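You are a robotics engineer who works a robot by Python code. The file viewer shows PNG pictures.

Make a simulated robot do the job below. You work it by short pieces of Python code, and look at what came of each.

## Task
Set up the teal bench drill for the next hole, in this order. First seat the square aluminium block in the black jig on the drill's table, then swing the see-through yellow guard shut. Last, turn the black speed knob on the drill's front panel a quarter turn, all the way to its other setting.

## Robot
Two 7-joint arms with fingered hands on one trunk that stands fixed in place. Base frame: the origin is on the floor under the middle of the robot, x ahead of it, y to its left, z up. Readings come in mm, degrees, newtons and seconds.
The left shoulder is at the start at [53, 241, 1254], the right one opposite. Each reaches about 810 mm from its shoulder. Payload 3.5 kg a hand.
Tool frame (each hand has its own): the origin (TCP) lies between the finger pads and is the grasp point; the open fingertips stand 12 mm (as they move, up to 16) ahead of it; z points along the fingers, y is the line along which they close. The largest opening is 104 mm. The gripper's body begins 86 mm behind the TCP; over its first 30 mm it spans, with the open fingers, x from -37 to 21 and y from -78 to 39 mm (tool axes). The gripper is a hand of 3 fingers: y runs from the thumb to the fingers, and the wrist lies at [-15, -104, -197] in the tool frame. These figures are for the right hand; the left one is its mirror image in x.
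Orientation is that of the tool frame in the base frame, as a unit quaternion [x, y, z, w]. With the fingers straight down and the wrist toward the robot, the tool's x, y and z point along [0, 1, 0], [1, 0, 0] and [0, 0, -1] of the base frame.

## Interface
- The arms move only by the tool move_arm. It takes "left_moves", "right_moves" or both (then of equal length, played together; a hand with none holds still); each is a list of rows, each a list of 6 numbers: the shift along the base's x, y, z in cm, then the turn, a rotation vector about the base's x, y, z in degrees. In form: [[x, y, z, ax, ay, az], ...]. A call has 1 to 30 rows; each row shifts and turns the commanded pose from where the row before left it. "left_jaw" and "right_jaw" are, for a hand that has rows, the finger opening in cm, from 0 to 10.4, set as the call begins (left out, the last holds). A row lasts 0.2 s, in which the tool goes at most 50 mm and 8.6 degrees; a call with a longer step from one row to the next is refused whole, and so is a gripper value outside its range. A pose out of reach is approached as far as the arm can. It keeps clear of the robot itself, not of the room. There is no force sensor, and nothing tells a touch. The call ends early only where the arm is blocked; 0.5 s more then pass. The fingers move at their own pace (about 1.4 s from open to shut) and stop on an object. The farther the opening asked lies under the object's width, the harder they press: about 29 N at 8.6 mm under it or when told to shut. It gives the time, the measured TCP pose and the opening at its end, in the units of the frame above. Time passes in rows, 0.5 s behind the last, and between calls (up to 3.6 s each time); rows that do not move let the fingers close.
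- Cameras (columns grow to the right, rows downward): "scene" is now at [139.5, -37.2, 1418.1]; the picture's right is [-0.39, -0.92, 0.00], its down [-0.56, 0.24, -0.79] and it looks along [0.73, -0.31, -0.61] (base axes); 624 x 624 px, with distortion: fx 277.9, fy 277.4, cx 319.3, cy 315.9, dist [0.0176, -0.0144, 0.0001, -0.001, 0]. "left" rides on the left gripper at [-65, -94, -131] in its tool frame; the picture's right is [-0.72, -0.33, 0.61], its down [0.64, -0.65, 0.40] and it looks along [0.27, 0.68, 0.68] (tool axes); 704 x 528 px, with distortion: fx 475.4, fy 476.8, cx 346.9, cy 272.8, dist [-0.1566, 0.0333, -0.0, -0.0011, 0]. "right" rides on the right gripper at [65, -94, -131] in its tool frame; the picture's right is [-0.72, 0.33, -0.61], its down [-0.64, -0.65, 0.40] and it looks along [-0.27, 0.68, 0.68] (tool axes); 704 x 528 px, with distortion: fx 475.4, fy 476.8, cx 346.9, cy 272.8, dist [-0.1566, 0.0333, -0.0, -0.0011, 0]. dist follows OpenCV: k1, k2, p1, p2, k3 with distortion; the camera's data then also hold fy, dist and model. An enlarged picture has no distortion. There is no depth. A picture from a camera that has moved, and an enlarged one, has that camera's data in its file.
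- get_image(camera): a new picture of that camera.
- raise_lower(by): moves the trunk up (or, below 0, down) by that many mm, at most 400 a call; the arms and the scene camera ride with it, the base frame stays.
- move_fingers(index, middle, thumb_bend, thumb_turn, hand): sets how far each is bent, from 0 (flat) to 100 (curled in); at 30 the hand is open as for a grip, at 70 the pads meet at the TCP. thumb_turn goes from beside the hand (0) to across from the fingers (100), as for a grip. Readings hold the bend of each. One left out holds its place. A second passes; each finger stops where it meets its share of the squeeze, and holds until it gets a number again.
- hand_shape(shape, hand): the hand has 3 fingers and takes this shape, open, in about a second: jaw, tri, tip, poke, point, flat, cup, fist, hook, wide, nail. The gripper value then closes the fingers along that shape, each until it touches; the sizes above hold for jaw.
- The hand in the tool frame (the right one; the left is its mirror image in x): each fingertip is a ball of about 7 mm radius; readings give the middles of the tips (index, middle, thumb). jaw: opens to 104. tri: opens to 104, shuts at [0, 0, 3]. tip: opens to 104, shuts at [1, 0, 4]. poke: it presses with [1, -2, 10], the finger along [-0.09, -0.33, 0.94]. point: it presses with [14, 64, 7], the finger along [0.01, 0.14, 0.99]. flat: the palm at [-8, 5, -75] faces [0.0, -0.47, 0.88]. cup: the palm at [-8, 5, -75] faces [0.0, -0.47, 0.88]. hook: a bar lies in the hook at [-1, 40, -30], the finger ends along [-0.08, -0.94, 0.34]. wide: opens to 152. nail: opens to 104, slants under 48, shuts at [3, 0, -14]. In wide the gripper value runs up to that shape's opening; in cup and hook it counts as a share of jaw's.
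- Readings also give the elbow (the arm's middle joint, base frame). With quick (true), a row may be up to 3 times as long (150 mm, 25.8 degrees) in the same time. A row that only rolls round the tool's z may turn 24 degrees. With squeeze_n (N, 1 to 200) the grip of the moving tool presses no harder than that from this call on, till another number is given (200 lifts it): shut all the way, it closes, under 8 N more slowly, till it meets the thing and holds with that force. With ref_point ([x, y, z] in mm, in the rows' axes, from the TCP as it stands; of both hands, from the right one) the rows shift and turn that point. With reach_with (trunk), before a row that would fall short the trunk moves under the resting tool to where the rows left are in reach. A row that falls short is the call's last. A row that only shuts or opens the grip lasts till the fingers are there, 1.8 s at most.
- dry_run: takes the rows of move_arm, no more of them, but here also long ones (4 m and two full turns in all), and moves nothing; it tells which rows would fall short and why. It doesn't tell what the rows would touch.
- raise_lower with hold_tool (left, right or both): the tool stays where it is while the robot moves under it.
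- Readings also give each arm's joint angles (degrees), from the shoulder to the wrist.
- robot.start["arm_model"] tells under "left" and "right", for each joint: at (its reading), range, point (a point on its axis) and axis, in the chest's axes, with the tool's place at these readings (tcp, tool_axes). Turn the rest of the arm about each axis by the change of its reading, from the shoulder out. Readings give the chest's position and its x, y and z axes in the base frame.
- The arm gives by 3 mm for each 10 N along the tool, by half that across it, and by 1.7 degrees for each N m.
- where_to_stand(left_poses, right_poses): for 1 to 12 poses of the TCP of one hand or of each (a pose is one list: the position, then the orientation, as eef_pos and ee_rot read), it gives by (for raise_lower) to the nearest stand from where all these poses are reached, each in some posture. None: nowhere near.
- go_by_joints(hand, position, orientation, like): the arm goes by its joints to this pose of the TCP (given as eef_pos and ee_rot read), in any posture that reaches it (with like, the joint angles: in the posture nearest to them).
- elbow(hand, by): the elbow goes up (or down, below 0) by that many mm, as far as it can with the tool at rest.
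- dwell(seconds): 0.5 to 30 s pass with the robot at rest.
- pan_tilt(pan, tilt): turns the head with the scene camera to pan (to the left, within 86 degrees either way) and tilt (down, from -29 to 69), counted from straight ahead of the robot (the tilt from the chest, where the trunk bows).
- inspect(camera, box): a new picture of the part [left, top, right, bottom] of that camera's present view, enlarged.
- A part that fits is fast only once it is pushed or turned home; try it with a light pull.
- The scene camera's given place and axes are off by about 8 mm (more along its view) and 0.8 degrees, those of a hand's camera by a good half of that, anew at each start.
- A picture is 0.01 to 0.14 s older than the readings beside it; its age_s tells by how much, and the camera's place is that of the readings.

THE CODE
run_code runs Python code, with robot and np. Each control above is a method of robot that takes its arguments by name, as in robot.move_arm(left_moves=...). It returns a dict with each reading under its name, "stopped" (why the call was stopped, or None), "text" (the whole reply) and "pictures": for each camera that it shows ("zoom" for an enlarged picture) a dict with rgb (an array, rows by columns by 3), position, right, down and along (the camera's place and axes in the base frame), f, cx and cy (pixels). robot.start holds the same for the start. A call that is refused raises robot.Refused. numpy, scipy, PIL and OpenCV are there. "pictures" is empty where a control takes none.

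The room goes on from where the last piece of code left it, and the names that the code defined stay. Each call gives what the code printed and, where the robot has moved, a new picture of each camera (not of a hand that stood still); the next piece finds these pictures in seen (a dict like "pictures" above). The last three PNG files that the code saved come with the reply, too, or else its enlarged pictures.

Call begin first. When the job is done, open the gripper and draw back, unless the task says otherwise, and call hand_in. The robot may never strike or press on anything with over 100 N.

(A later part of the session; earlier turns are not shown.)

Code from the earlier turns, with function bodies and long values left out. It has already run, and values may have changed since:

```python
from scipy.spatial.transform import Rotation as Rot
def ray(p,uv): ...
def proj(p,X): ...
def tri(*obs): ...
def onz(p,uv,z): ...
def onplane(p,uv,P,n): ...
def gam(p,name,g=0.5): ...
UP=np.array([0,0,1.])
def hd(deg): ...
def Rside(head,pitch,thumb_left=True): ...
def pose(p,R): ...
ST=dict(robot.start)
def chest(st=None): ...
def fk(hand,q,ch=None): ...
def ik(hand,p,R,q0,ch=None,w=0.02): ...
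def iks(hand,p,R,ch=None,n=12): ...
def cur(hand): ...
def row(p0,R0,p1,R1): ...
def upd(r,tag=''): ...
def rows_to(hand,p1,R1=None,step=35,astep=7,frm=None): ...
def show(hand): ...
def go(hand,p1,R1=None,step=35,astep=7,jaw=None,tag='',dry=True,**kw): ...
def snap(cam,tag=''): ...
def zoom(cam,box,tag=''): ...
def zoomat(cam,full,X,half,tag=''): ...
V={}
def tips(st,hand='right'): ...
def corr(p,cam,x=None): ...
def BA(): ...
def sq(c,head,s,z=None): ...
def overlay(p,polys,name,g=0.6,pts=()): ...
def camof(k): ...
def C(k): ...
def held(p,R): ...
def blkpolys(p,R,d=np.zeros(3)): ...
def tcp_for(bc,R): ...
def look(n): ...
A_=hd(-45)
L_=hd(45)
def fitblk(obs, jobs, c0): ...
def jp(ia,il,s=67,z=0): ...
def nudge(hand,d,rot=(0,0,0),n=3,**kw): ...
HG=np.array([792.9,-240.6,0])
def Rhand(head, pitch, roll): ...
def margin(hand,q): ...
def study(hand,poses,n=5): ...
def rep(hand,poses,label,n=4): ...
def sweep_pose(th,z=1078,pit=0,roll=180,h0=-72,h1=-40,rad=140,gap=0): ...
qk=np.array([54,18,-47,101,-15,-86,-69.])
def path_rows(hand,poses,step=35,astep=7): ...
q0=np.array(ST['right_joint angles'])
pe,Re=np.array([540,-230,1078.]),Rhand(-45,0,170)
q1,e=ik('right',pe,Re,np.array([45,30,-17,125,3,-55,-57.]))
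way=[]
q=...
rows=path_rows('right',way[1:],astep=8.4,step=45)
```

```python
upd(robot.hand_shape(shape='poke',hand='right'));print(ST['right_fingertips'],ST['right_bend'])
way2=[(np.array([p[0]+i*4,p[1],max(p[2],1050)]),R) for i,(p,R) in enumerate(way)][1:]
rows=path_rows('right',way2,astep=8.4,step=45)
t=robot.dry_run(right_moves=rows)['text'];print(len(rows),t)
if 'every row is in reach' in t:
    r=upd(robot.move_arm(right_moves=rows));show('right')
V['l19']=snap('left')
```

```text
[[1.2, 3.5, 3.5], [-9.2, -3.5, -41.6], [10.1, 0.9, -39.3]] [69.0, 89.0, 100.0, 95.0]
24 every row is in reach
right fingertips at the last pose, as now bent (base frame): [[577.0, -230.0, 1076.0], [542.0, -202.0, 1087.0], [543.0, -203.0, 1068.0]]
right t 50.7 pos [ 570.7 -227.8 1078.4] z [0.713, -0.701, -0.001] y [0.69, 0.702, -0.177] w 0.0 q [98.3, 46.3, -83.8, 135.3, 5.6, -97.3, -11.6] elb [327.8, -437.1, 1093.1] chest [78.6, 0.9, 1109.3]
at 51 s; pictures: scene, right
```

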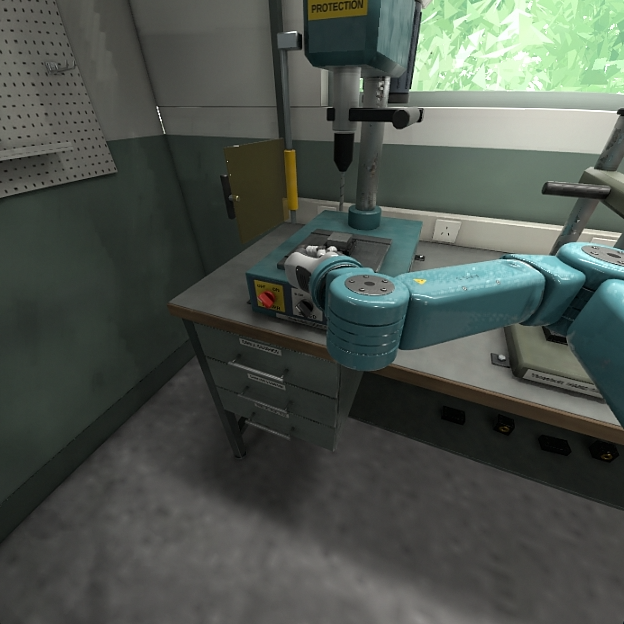

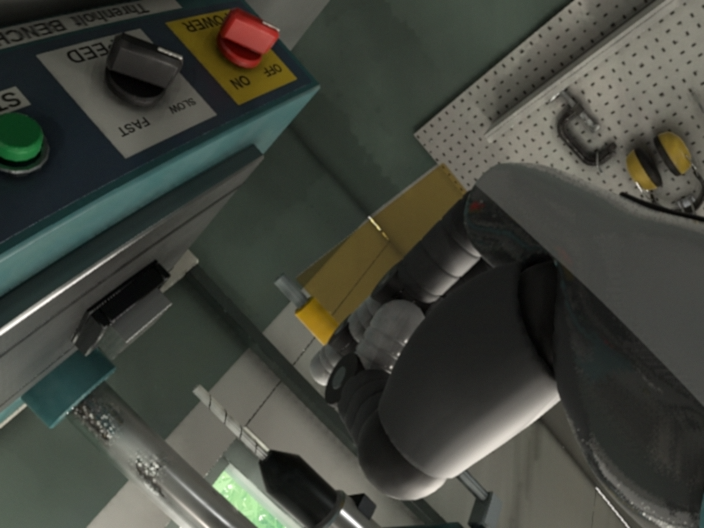

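```python
V['r19']=snap('right');V['r19k']=zoom('right',[30,10,250,175])
print('handle bottom',tri((C('zs'),(64,272)),(C('zg_l'),(451,360)),(C('s18g'),(123,517))))
def sw(th,rad=146,gap=0,z=1076,h0=-60,h1=-40,roll=170):
    R=Rhand(np.interp(th,[127,225],[h0,h1]),0,roll)
    tip=HG+rad*hd(th)+(9+gap)*hd(th-90)+z*UP
    return tip-R.apply([1.2,3.5,3.5]),R
pre=[sw(127,205,14)]
allw=pre+[sw(127,146,10)]+[sw(t) for t in np.linspace(127,226,10)]
rows=path_rows('right',allw,step=45);print(len(rows),robot.dry_run(right_moves=rows)['text'])
go('right',*pre[0],step=25)
V['l20']=snap('left');V['s20']=snap('scene')
V['l20g']=zoomat('left',C('l20'),[720,-120,1100],110);V['s20g']=zoomat('scene',C('s20'),[720,-120,1110],70)
def pane(th): return np.array([HG+r*hd(th)+z*UP for r,z in[(10,1061),(166,1061),(166,1211),(10,1211)]])
overlay(C('l20g'),[pane(127)],'a.png',0.7,tips(ST)[:1]);overlay(C('s20g'),[pane(127)],'b.png',0.7,tips(ST)[:1]);gam(V['r19k'],'c.png',0.6)
```

```text
handle bottom (array([ 716.7, -102.1, 1101.5]), array([0.3, 0.3, 0.4]))
17 every row is in reach
right fingertips at the last pose, as now bent (base frame): [[683.0, -345.0, 1075.0], [645.0, -312.0, 1086.0], [648.0, -318.0, 1072.0]]
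right t 53.0 pos [ 683.4  -62.7 1075.8] z [0.492, -0.871, -0.0] y [0.858, 0.484, -0.173] w 0.0 q [99.5, -2.0, -85.1, 72.7, 1.1, -98.8, -10.9] elb [398.0, -202.4, 1092.0] chest [77.2, 0.6, 1112.7]
at 53 s; pictures: scene, right, a.png, b.png, c.png
```

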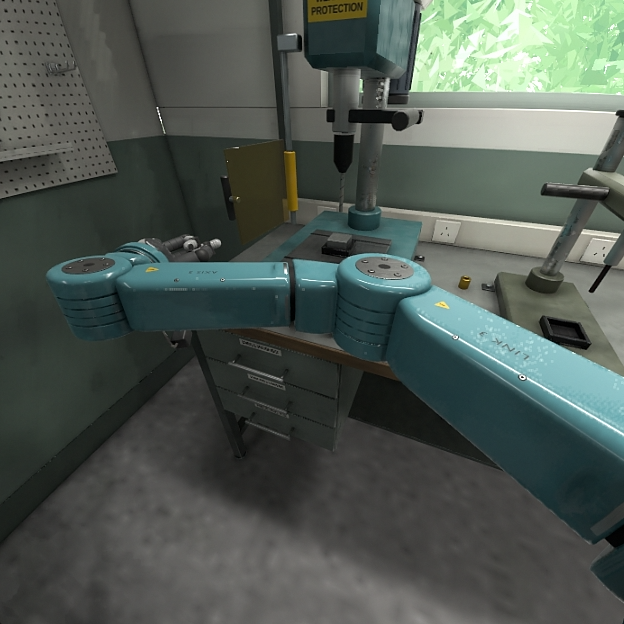

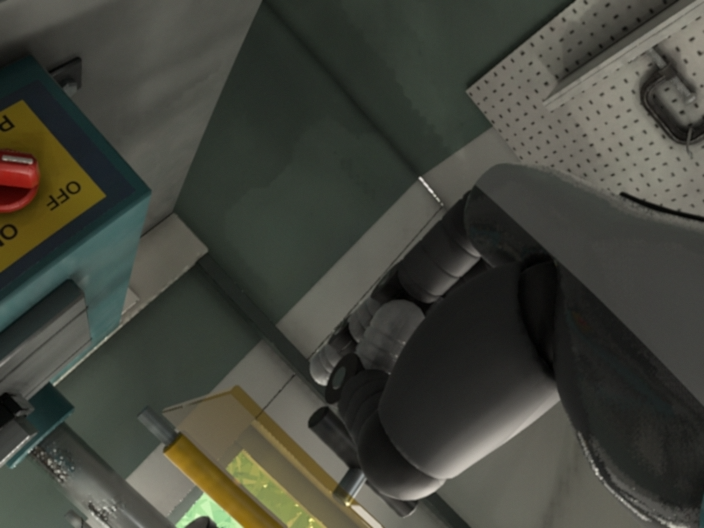

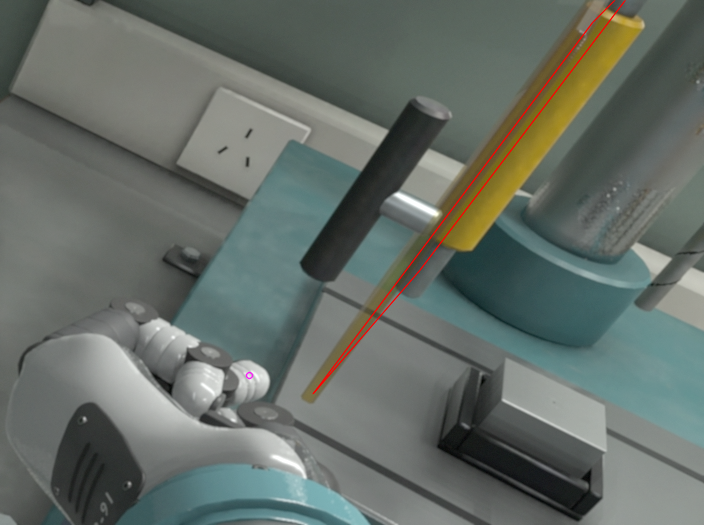

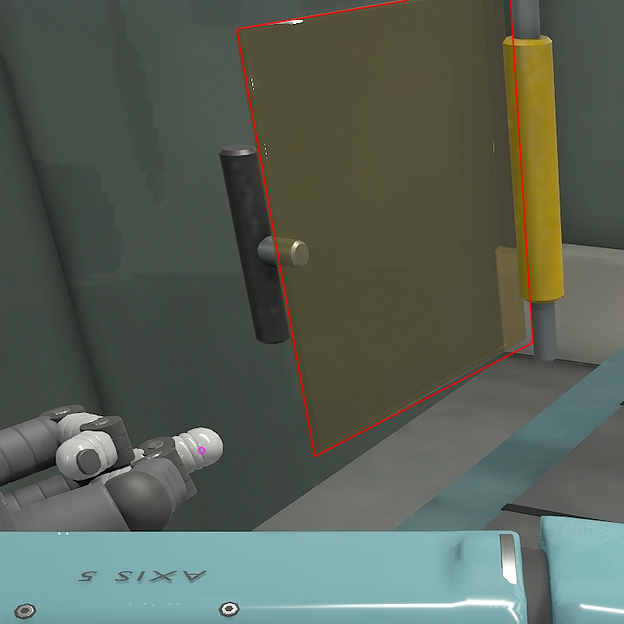

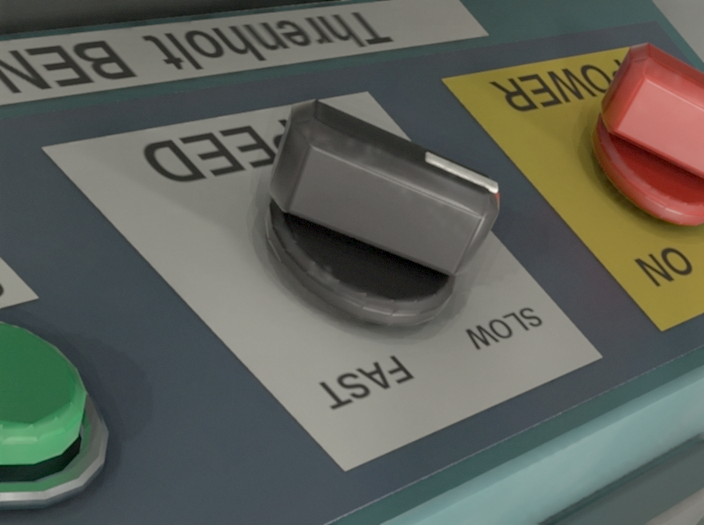

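```python
p,R=cur('right')
for n,(u1,u2) in {'thumbjoint':((265,413),(160,445)),'midDIP':((207,353),(104,424)),'tip':((249,379),(204,446))}.items():
    X,e=tri((C('l20g'),u1),(C('s20g'),u2));print(n,X,e,R.inv().apply(X-p))
```

```text
thumbjoint [ 656.8  -49.9 1085.2] [4.2 4.2] [ -6.4 -18.3 -24.2]
midDIP [ 675.7  -33.9 1090.8] [2.1 2.1] [-16.1   4.7 -28.9]
tip [ 684.   -66.3 1074.2] [1.6 1.6] [ 1.8 -0.9  3.5]
at 53 s; pictures: none, as the robot has not moved
```

```python
upd(robot.move_fingers(thumb_bend=30,hand='right'));upd(robot.dwell(seconds=1.0));print(ST['right_fingertips'],ST['right_bend'])
go('right',*sw(127,146,11),step=12)
V['l21']=snap('left');V['l21g']=zoomat('left',C('l21'),[720,-120,1100],90)
overlay(C('l21g'),[pane(127)],'a.png',0.7,tips(ST))
def arc(t0,t1,dt=2.5,**k):
    n=int(np.ceil(abs(t1-t0)/dt));ps=[sw(t,**k) for t in np.linspace(t0,t1,n+1)[1:]]
    rows=path_rows('right',ps,step=45);t=robot.dry_run(right_moves=rows)['text']
    assert 'every row is in reach' in t,t
    r=upd(robot.move_arm(right_moves=rows));show('right');return r
go('right',*sw(127,146,1),step=4)
arc(127,158)
V['l22']=snap('left');V['l22g']=zoomat('left',C('l22'),[700,-200,1110],110)
V['s22']=snap('scene');V['s22g']=zoomat('scene',C('s22'),[720,-220,1110],80)
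overlay(C('l22g'),[pane(158)],'b.png',0.7,tips(ST));overlay(C('s22g'),[pane(158)],'c.png',0.7,tips(ST))
```

```text
[[2.1, -1.0, 2.9], [-9.1, -2.4, -45.9], [-1.0, -21.2, -0.8]] [71.0, 93.0, 58.0, 100.0]
right t 56.6 pos [ 718.5 -111.4 1078.2] z [0.502, -0.865, 0.001] y [0.852, 0.494, -0.174] w 42.8 q [100.0, 4.8, -85.6, 72.6, 2.4, -91.2, -11.2] elb [400.5, -236.2, 1097.8] chest [77.1, 0.8, 1113.0]
right t 57.5 pos [ 709.3 -116.4 1078.6] z [0.502, -0.865, -0.001] y [0.852, 0.495, -0.171] w 42.8 q [99.8, 6.8, -85.4, 76.8, 2.3, -93.4, -11.2] elb [399.5, -248.9, 1097.9] chest [77.1, 0.6, 1113.0]
right t 60.5 pos [ 653.4 -176.9 1078.4] z [0.587, -0.809, 0.003] y [0.797, 0.578, -0.176] w 43.0 q [98.9, 25.5, -85.3, 105.8, 3.3, -98.0, -11.4] elb [380.8, -345.3, 1095.2] chest [78.4, 0.4, 1112.1]
at 61 s; pictures: scene, right, a.png, b.png, c.png
```

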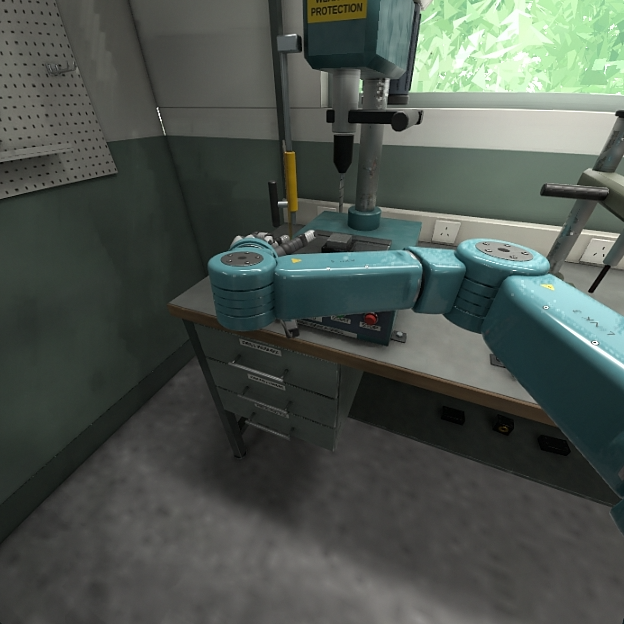

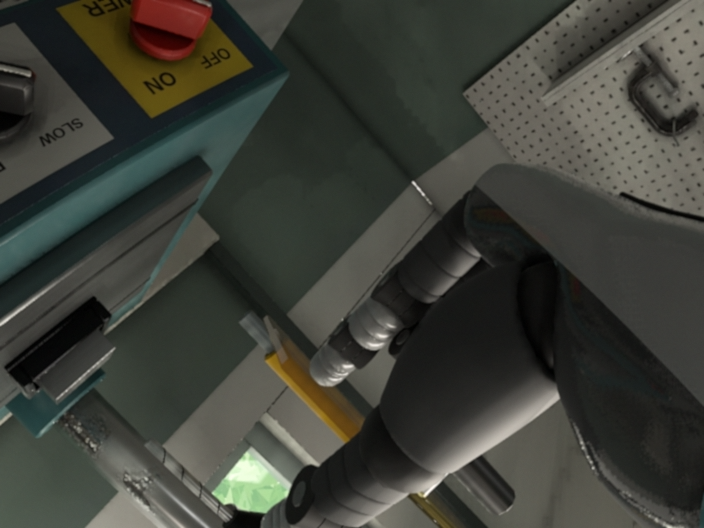

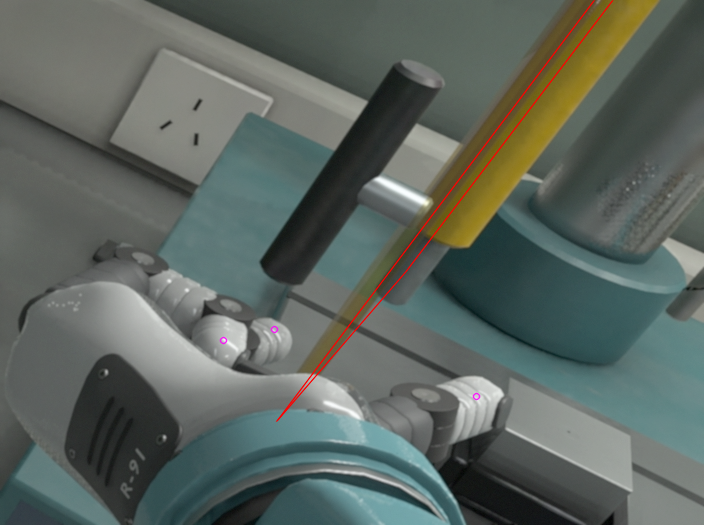

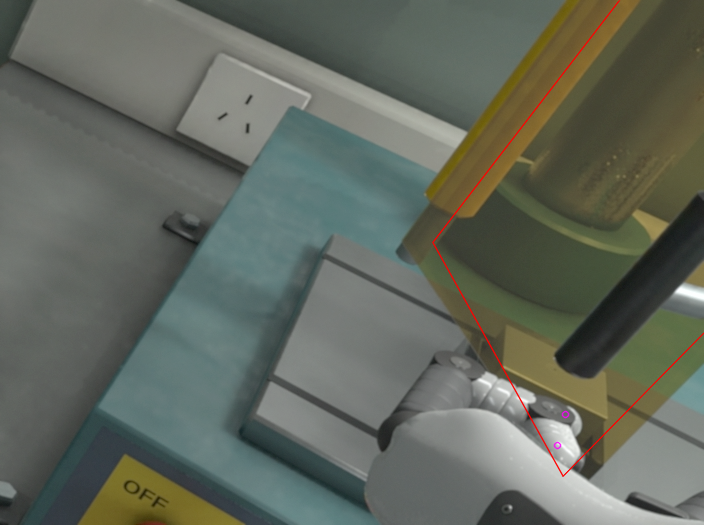

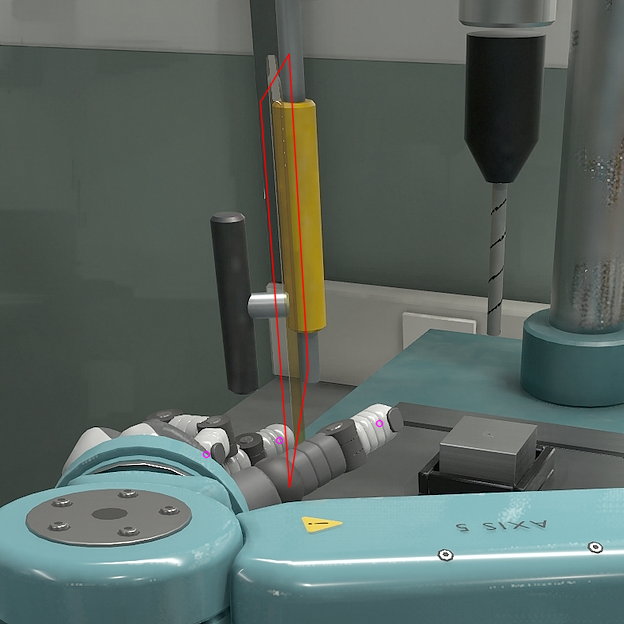

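```python
print(ST['right_fingertips'],ST['right_bend'])
arc(158,210)
V['l23']=snap('left');V['s23']=snap('scene');V['r23']=snap('right')
V['s23g']=zoomat('scene',C('s23'),[730,-290,1120],80)
V['l23g']=zoomat('left',C('l23'),[730,-290,1120],110)
def pane(th,off=10):  # th: direction of the pane itself
    return np.array([HG+r*hd(th)+off*hd(th-90)+z*UP for r,z in[(0,1061),(166,1061),(166,1211),(0,1211)]])
overlay(C('s23g'),[pane(215),pane(225)],'b.png',0.7,tips(ST));overlay(C('l23g'),[pane(215),pane(225)],'a.png',0.7,tips(ST))
print(ST['right_fingertips'],ST['right_bend'],tips(ST)@A_,HG@A_)
```

```text
[[2.1, -1.0, 2.9], [-9.1, -2.4, -45.9], [-7.4, -57.9, 1.4]] [71.0, 93.0, 33.0, 100.0]
right t 65.1 pos [ 658.  -304.8 1076.7] z [0.735, -0.678, 0.004] y [0.668, 0.724, -0.172] w 42.9 q [97.0, 56.4, -83.1, 118.2, 6.3, -68.3, -14.4] elb [287.2, -476.1, 1090.9] chest [78.5, 0.2, 1111.9]
[[2.1, -1.0, 2.9], [-9.1, -2.4, -45.9], [-7.4, -57.9, 1.4]] [71.0, 93.0, 33.0, 100.0] [683.8 634.9 684.4] 730.7948583562968
at 65 s; pictures: scene, right, b.png, a.png
```

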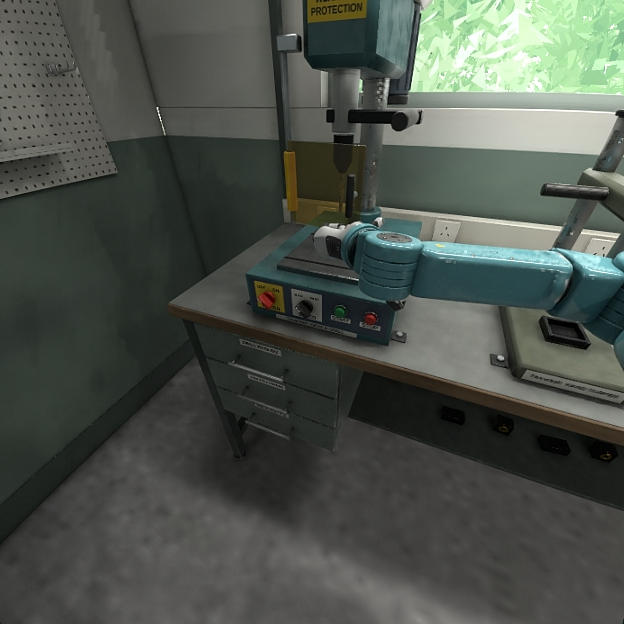

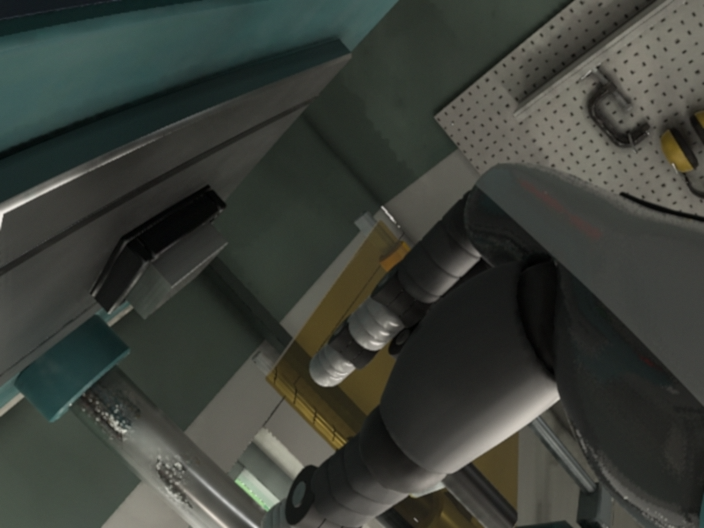

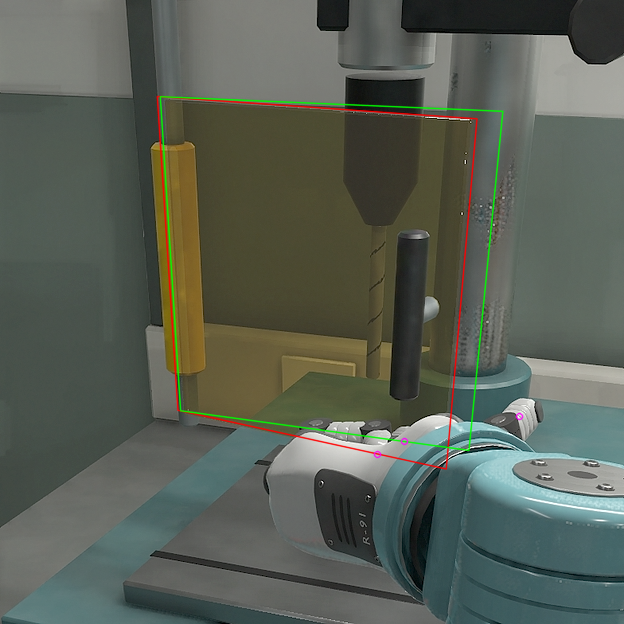

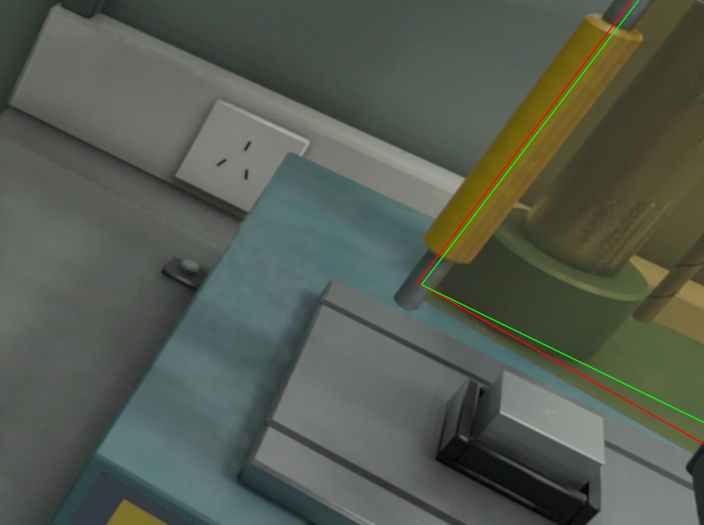

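```python
def gview(n):
    V['s%d'%n]=snap('scene');V['s%dg'%n]=zoomat('scene',C('s%d'%n),[700,-335,1185],32)
    return C('s%dg'%n)
ims=[]
def gstep(d,n,steps):
    nudge('right',d*A_,n=steps)
    g=gview(n);print('tip a',(tips(ST)@A_)[0],ST['right_fingertips'][0])
    overlay(g,[pane(220),pane(225),pane(230)],'g%d.png'%n,0.7)
gstep(20,24,8)
gstep(6,25,4)
```

```text
right t 66.9 pos [ 673.1 -319.7 1076.3] z [0.735, -0.678, 0.004] y [0.668, 0.724, -0.172] w 42.8 q [96.9, 56.9, -82.7, 114.4, 6.6, -64.0, -15.1] elb [284.6, -480.4, 1094.1] chest [78.6, 0.4, 1111.9]
tip a 704.9748600162349 [2.1, -1.0, 2.9]
right t 68.0 pos [ 677.2 -323.6 1077. ] z [0.735, -0.678, 0.004] y [0.668, 0.724, -0.172] w 42.5 q [96.8, 57.1, -82.6, 113.3, 6.7, -62.7, -15.3] elb [284.1, -476.2, 1092.8] chest [78.5, 0.4, 1111.9]
tip a 710.6317142657273 [2.1, -1.0, 2.9]
at 68 s; pictures: scene, right, g24.png, g25.png
```

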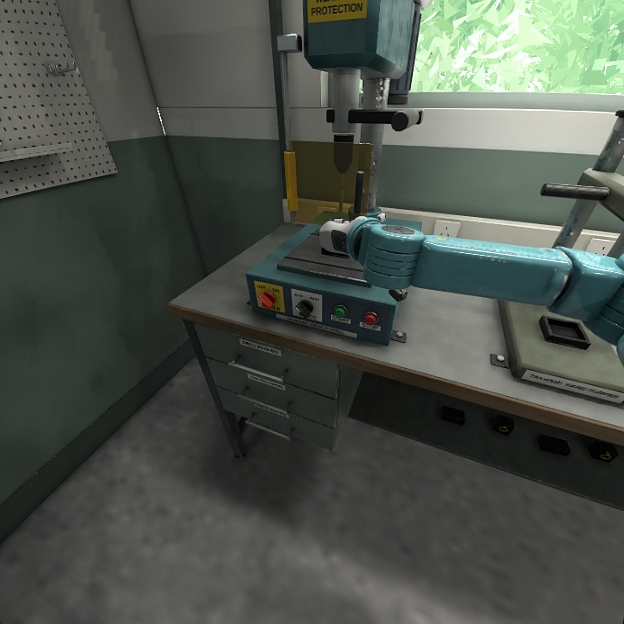

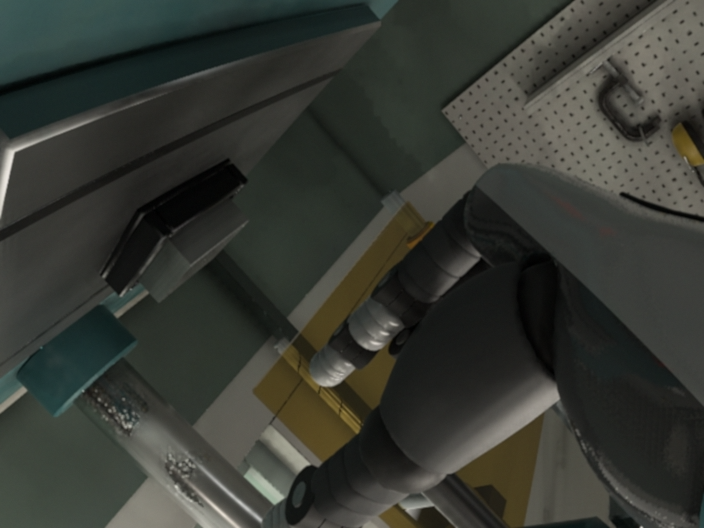

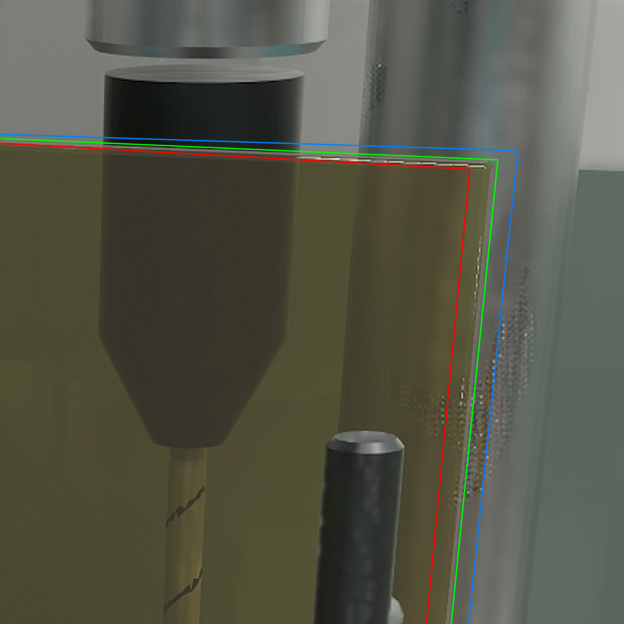

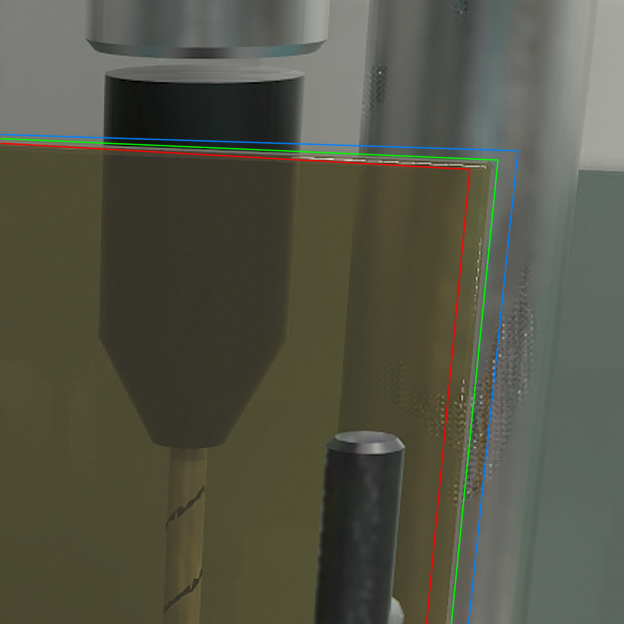

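```python
gstep(4,26,4)
gstep(-30,27,5)
```

```text
right t 68.9 pos [ 677.  -323.6 1076.2] z [0.738, -0.675, 0.003] y [0.665, 0.726, -0.174] w 41.8 q [96.8, 57.0, -82.6, 112.9, 6.9, -62.3, -15.4] elb [285.0, -476.3, 1093.4] chest [78.2, 0.8, 1111.9]
tip a 709.3638277628114 [3.3, -2.3, 1.7]
right t 70.4 pos [ 658.7 -305.7 1077.2] z [0.735, -0.678, 0.004] y [0.668, 0.724, -0.172] w 42.4 q [96.3, 56.4, -82.2, 118.2, 6.2, -68.2, -14.8] elb [288.3, -476.2, 1089.8] chest [78.6, 0.4, 1111.9]
tip a 684.7881324262835 [2.0, -0.9, 2.8]
at 70 s; pictures: scene, right, g26.png, g27.png
```

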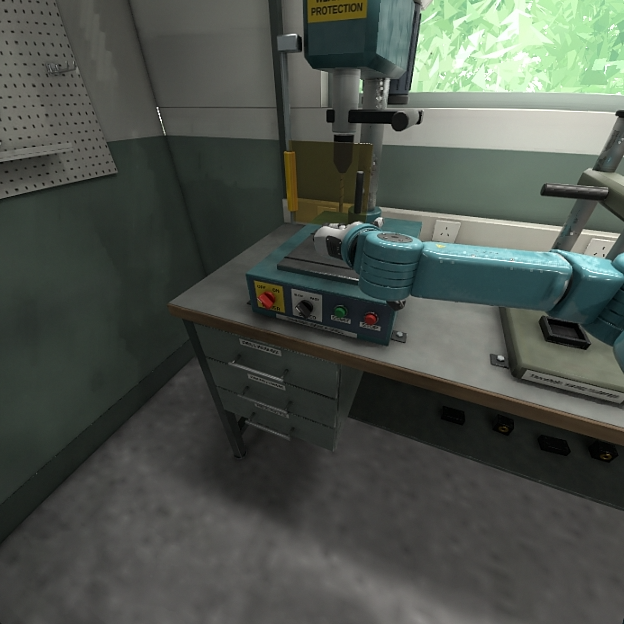

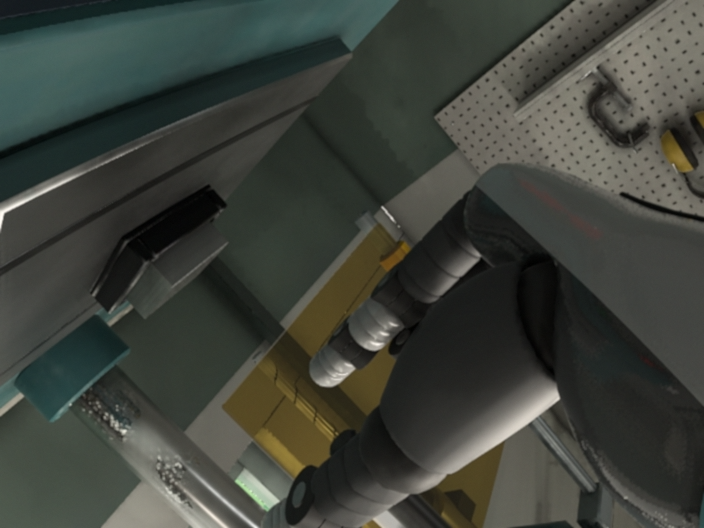

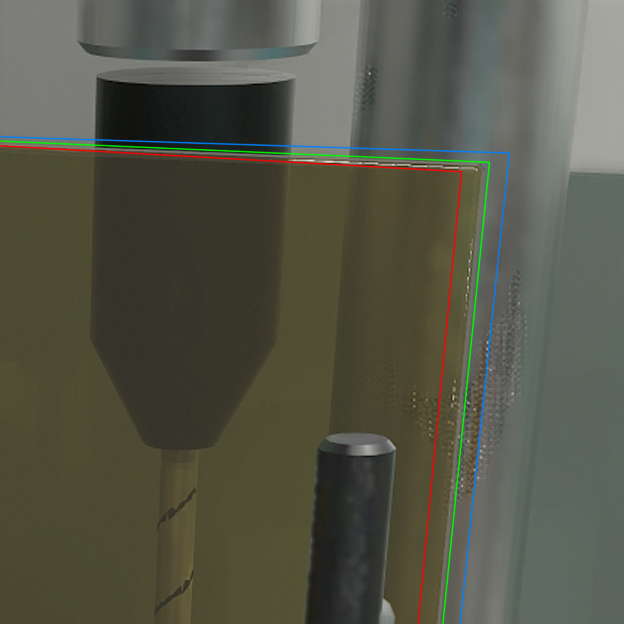

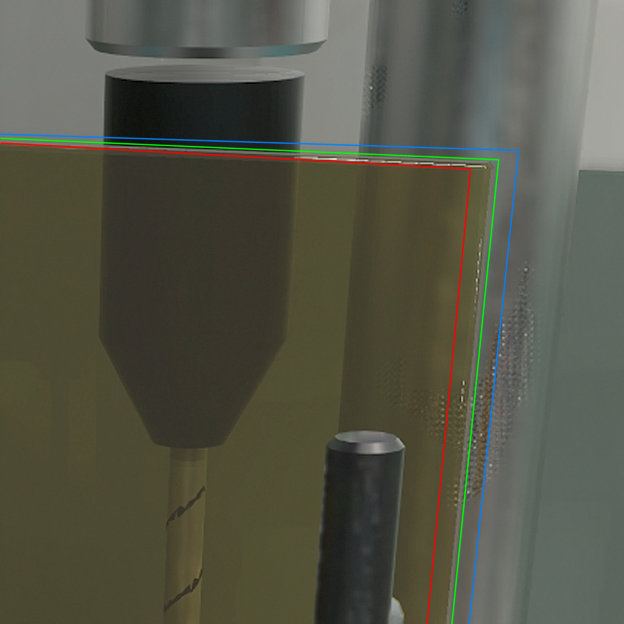

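```python
go('right',[600,-230,1070],Rhand(-45,0,170),step=25)
KP={'TR':dict(r19k=(346,470),s18k=(449,199),r18k=(274,152)),'TL':dict(r19k=(602,357),s18k=(172,141)),'BL':dict(r19k=(369,92),s18k=(188,378)),'BR':dict(r19k=(42,147),s18k=(447,440),r18k=(386,329)),
'w0':dict(r19k=(497,187),s18k=(213,312),r18k=(24,309)),'w1':dict(r19k=(427,157),s18k=(249,351),r18k=(86,347)),
'sideA':dict(r19k=(453,272),s18k=(264,263),r18k=(119,222)),'sideB':dict(r19k=(287,210),s18k=(347,350),r18k=(253,305))}
def alz(X): return np.array([X@A_,X@L_,X[2]])
def xyz(a,l,z): return a*A_+l*L_+z*UP
for n,o in KP.items():
    X,e=tri(*[(C(k),uv) for k,uv in o.items()]);print(n,alz(X),e)
q=np.array(ST['right_joint angles'])
for a,z,roll in[(550,1000,150),(560,912,135),(607,912,135),(607,912,165),(607,912,195),(607,912,230),(560,912,225)]:
    q,e=ik('right',xyz(a,319,z),Rhand(-45,0,roll),q);J=fk('right',q)[2]
    print(a,z,roll,q,round(e,1),'elb',alz(J[3]),'wr',alz(J[5]))
```

```text
right t 71.6 pos [ 601.5 -230.5 1070.6] z [0.706, -0.708, -0.005] y [0.697, 0.695, -0.176] w 42.8 q [96.4, 45.1, -83.7, 128.8, 4.0, -92.3, -11.9] elb [325.3, -433.4, 1086.4] chest [79.0, 0.3, 1111.3]
TR [630.1 282.6 946.5] [1.7 0.7 1.3]
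TL [626.  352.1 949.1] [0.2 0.2]
BL [624.7 351.7 878.7] [0.2 0.2]
BR [624.8 282.7 882.2] [4.3 3.8 8.1]
w0 [598.2 329.6 922.8] [1.5 0.5 1.4]
w1 [598.  320.6 913.9] [1.4 0.4 1.3]
sideA [617.6 325.3 925.1] [1.4 0.7 1.3]
sideB [617.4 304.  905. ] [1.2 0.8 0.8]
550 1000 150 [ 95.1  28.6 -90.2 115.8  10.4 -98.6 -21.5] 0.0 elb [ 519.    11.1 1071.3] wr [ 352.8  236.1 1065.3]
560 912 135 [ 90.2  25.5 -96.8 106.7  12.2 -95.3 -27. ] 0.0 elb [ 509.3   22.  1043.2] wr [362.8 255.9 996.5]
607 912 135 [ 91.1  29.6 -96.6 102.1  12.6 -86.9 -29.4] 0.0 elb [ 518.3    3.3 1049.3] wr [409.8 255.9 996.5]
607 912 165 [ 82.8  34.4 -95.1 106.  -12.8 -81.8  -2.4] 0.0 elb [ 519.1  -28.1 1015.4] wr [409.8 222.1 953.6]
607 912 195 [ 75.2  33.6 -95.1 101.1 -38.  -83.6  28. ] 0.0 elb [507.7 -34.5 982.3] wr [409.8 214.2 899.6]
607 912 230 [ 68.8  25.9 -93.9  85.9 -57.6 -95.1  62.9] 0.0 elb [480.7  -8.6 948.1] wr [409.8 240.3 841.7]
560 912 225 [ 68.2  24.4 -95.7  93.3 -57.3 -99.1  52.7] 0.0 elb [475.4  -3.7 943.2] wr [362.8 234.5 848.9]
at 72 s; pictures: scene, right
```

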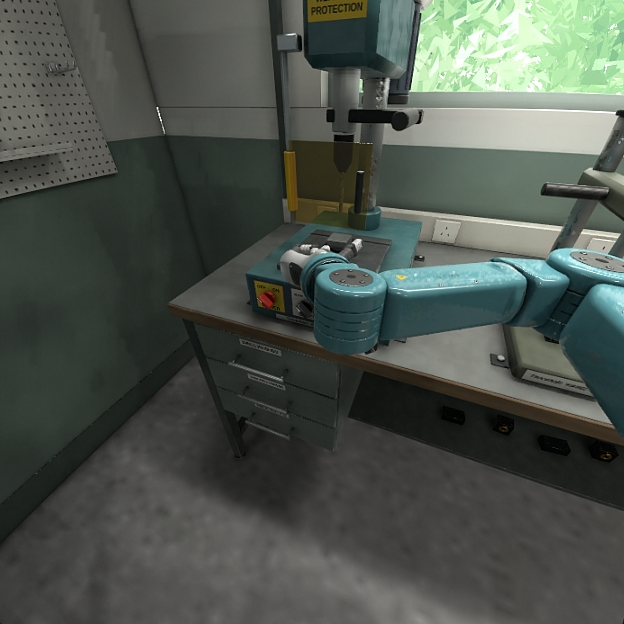

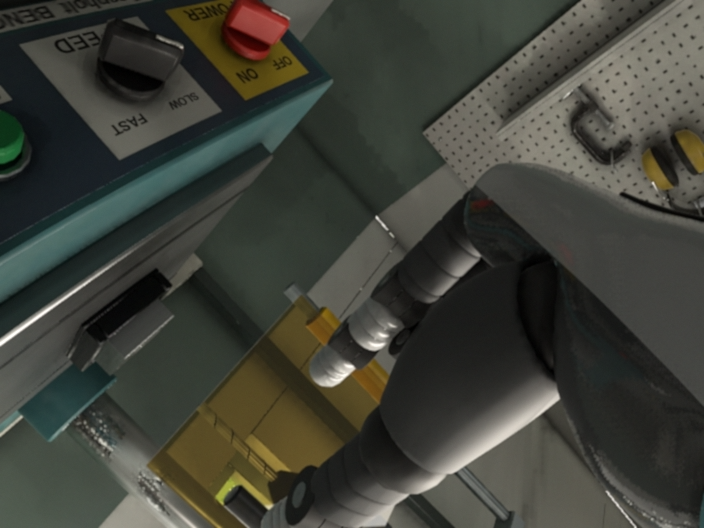

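```python
go('right',xyz(555,300,1060),Rhand(-45,0,160),step=25)
upd(robot.hand_shape(shape='jaw',hand='right'))
KL,KZ=317.5,911.0
go('right',xyz(555,KL,KZ+50),Rhand(-45,0,135),step=25,jaw=4.6)
go('right',xyz(572,KL,KZ),Rhand(-45,0,135),step=12)
def kbar(ang,a0=598.5,a1=620,Lh=17,th=6.5,l=None,z=None):
    l=l or KL;z=z or KZ
    u=np.array([-np.sin(np.radians(ang)),np.cos(np.radians(ang))]);n=np.array([u[1],-u[0]])  # ang clockwise from up, (l,z)
    return [np.array([xyz(a,*(np.array([l,z])+i*Lh*u+j*th*n)) for i,j in[(1,1),(1,-1),(-1,-1),(-1,1)]]) for a in(a0,a1)]
def klook(n,ang):
    K=xyz(605,KL,KZ)
    for c,h in(('right',110),('left',55),('scene',35)):
        k=c[0]+str(n);V[k]=snap(c);V[k+'k']=zoomat(c,C(k),K,h);overlay(C(k+'k'),kbar(ang),c[0]+'.png',0.6,tips(ST))
    print('tips',[alz(t) for t in tips(ST)],ST['right_fingertips'],ST['right_bend'],'rot',np.degrees((Rhand(-45,0,180).inv()*cur('right')[1]).as_rotvec()))
klook(28,-45)
```

```text
right t 72.6 pos [ 603.9 -180.  1059.8] z [0.706, -0.708, 0.002] y [0.665, 0.662, -0.346] w 42.8 q [99.4, 33.4, -85.9, 122.4, 10.6, -99.2, -18.0] elb [365.4, -384.0, 1092.9] chest [79.1, 0.2, 1110.8]
right t 75.1 pos [ 616.5 -165.9  958.8] z [0.703, -0.711, 0.003] y [0.508, 0.5, -0.701] w 43.4 q [94.7, 25.4, -93.9, 109.6, 17.1, -98.8, -29.1] elb [377.3, -343.9, 1066.6] chest [77.7, -0.8, 1112.4]
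right t 76.5 pos [ 628.2 -182.5  912.5] z [0.708, -0.706, -0.003] y [0.497, 0.502, -0.708] w 45.9 q [90.2, 27.2, -96.9, 106.0, 12.3, -92.7, -27.5] elb [373.2, -350.5, 1045.9] chest [78.0, -0.7, 1112.3]
tips [array([577.5, 331.7, 886.5]), array([577.3, 345.1, 899.1]), array([576.2, 292.9, 934.5])] [[6.6, 30.1, 4.4], [-11.7, 30.6, 4.1], [0.2, -31.3, 2.8]] [52.0, 52.0, 52.0, 100.0] rot [ -0.2   0.1 -45.1]
at 77 s; pictures: scene, right, r.png, l.png, s.png
```

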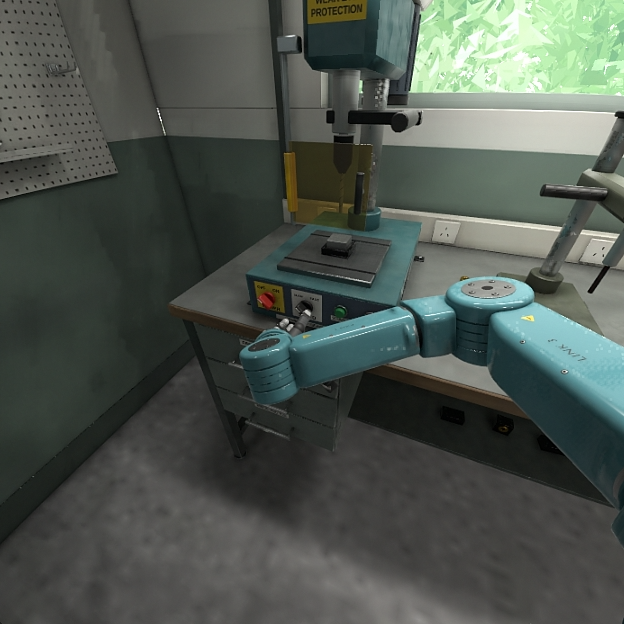

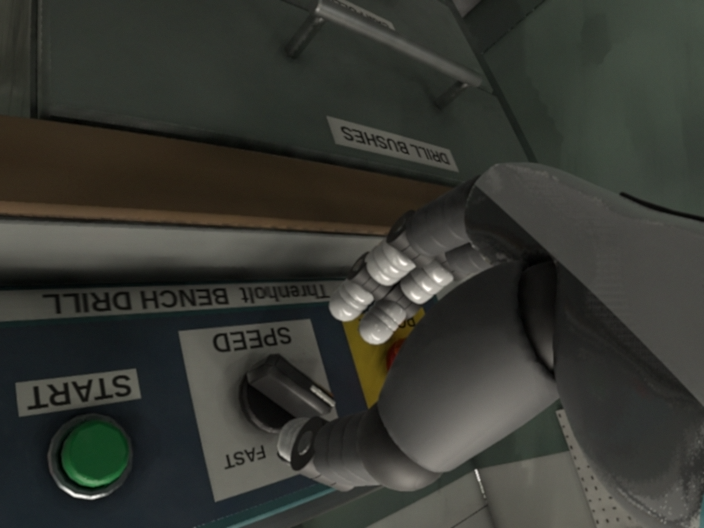

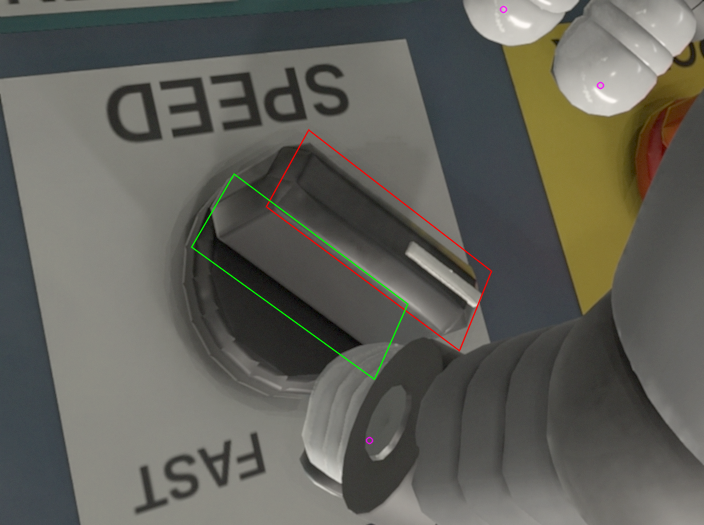

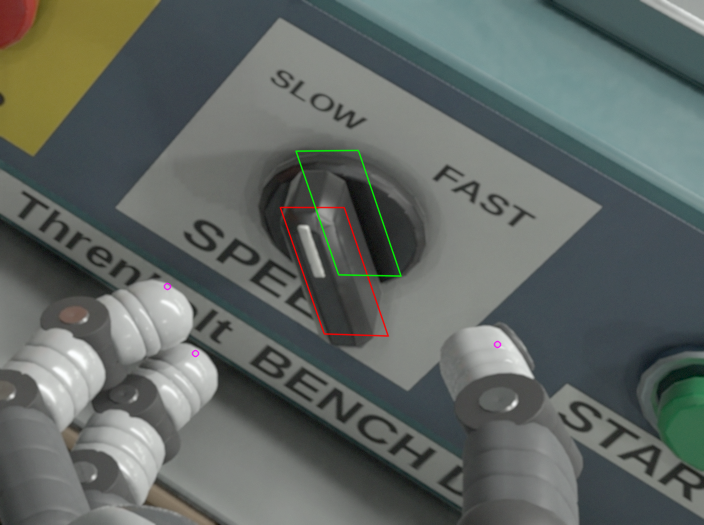

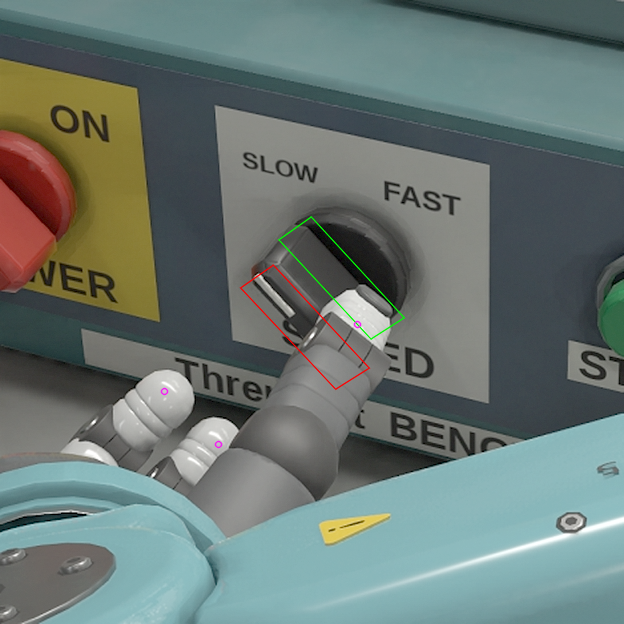

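```python
def kpose(roll,a=603.5,xo=2.3):
    R=Rhand(-45,0,roll);return xyz(a,KL,KZ)+R.apply([xo,0.4,0]),R
go('right',*kpose(135,590),step=8)
go('right',*kpose(135),step=5)
print(alz(cur('right')[0]),alz(kpose(135)[0]))
r=upd(robot.move_arm(right_moves=[[0]*6]*4,right_jaw=0,squeeze_n=20));show('right')
klook(29,-45)
```

```text
right t 77.4 pos [ 640.7 -193.3  908. ] z [0.708, -0.706, -0.005] y [0.496, 0.502, -0.708] w 45.9 q [91.3, 28.3, -98.0, 103.8, 12.9, -89.3, -27.4] elb [369.9, -359.8, 1051.3] chest [78.2, -0.7, 1111.9]
right t 78.4 pos [ 650.2 -203.8  909.7] z [0.709, -0.705, 0.006] y [0.502, 0.498, -0.707] w 45.9 q [91.5, 29.5, -98.0, 102.6, 12.5, -87.0, -28.1] elb [367.6, -364.2, 1052.1] chest [78.1, -0.7, 1112.0]
[603.9 315.7 909.7] [603.5 316.2 909.1]
right t 81.2 pos [ 651.7 -203.1  909.8] z [0.708, -0.706, 0.003] y [0.501, 0.5, -0.706] w 7.8 q [91.5, 29.5, -98.0, 102.4, 12.5, -86.8, -28.2] elb [367.6, -364.2, 1052.1] chest [76.8, 0.3, 1111.6]
tips [array([607.5, 319. , 897.6]), array([608. , 332. , 910.9]), array([606.8, 309.9, 916.7])] [[7.4, 9.9, 3.0], [-11.2, 9.7, 3.6], [0.3, -10.0, 2.4]] [69.0, 68.0, 67.0, 100.0] rot [  0.   -0.2 -44.9]
at 81 s; pictures: scene, right, r.png, l.png, s.png
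```

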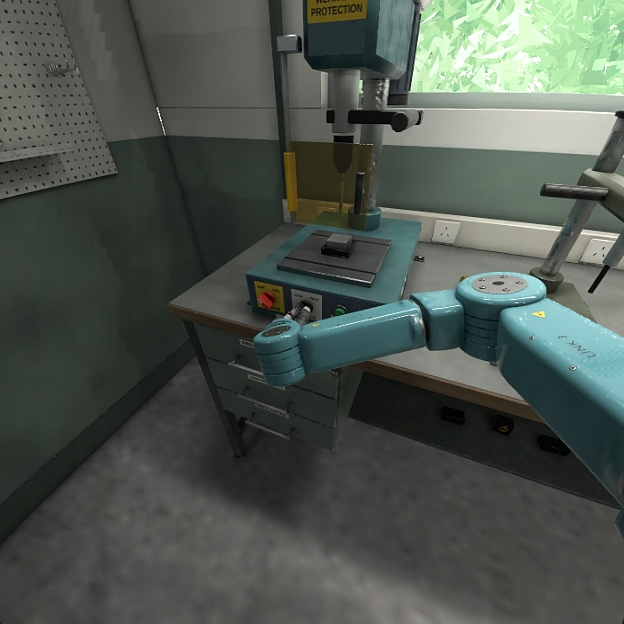

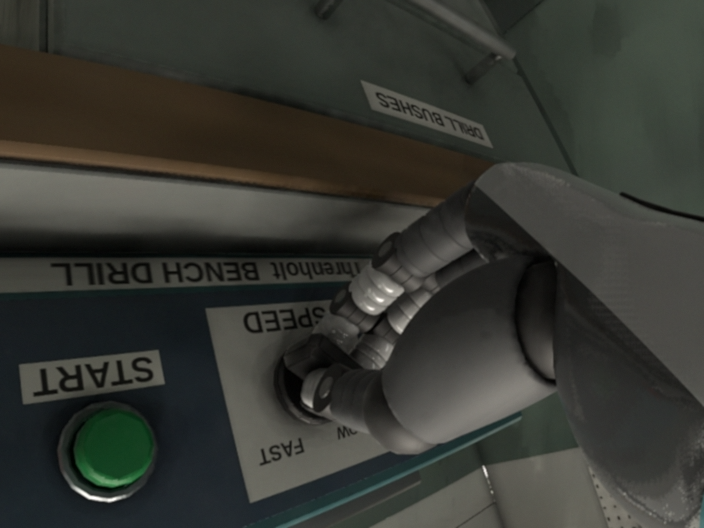

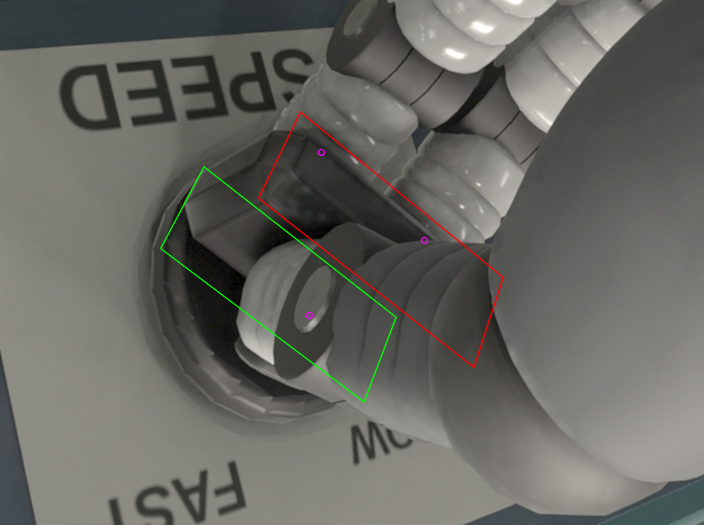

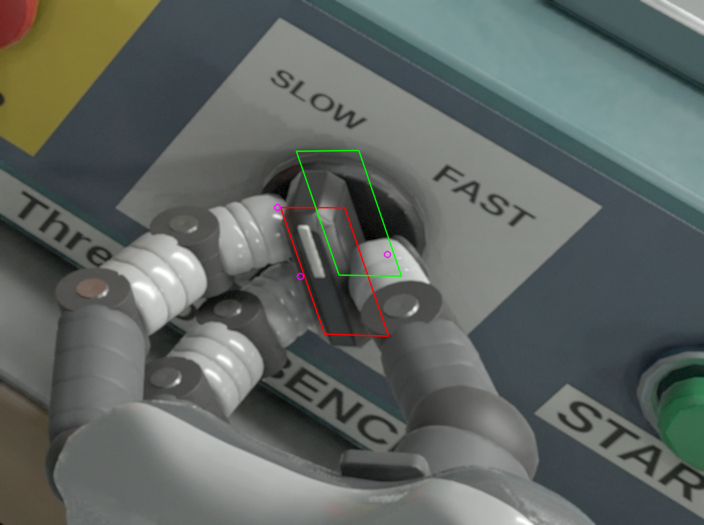

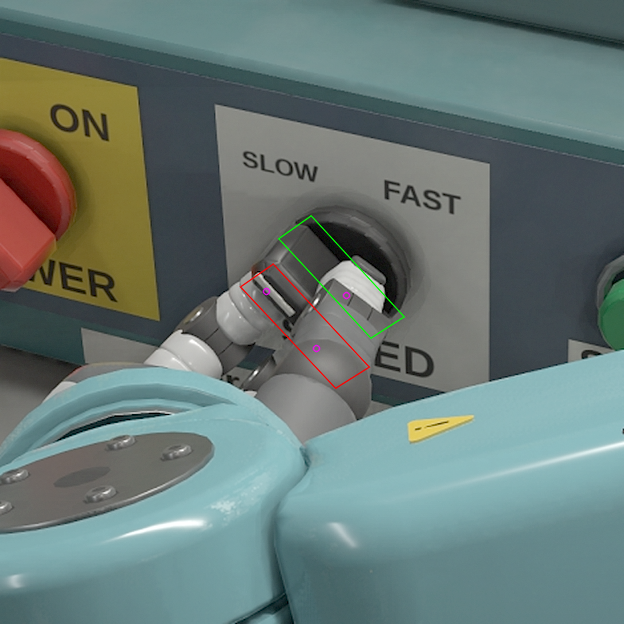

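```python
def kturn(deg,n):
    p,R=cur('right');K=xyz(alz(p)[0],KL,KZ);rows=[]
    for i in range(n):
        dR=Rot.from_rotvec(np.radians(deg/n)*A_);p1=K+dR.apply(p-K)
        rows.append(row(p,R,p1,dR*R));p,R=p1,dR*R
    t=robot.dry_run(right_moves=rows)['text'];assert 'every row is in reach' in t,t
    r=upd(robot.move_arm(right_moves=rows));show('right');print('elbow',alz(np.array(ST['right_elbow'])))
kturn(45,12)
klook(30,0)
```

```text
right t 83.9 pos [ 652.  -203.8  908.6] z [0.704, -0.71, 0.001] y [0.71, 0.704, -0.006] w 8.5 q [78.9, 34.3, -95.7, 104.5, -25.7, -82.2, 12.7] elb [340.9, -387.7, 999.7] chest [77.7, -0.1, 1110.1]
elbow [515.2 -33.1 999.7]
tips [array([608.1, 326.1, 901.7]), array([608.6, 328.3, 919.5]), array([607.1, 305.6, 909.4])] [[6.8, 9.2, 2.9], [-11.0, 11.3, 3.4], [-0.7, -11.3, 2.0]] [70.0, 68.0, 67.0, 100.0] rot [ 0.3 -0.  -0.3]
at 84 s; pictures: scene, right, r.png, l.png, s.png
```

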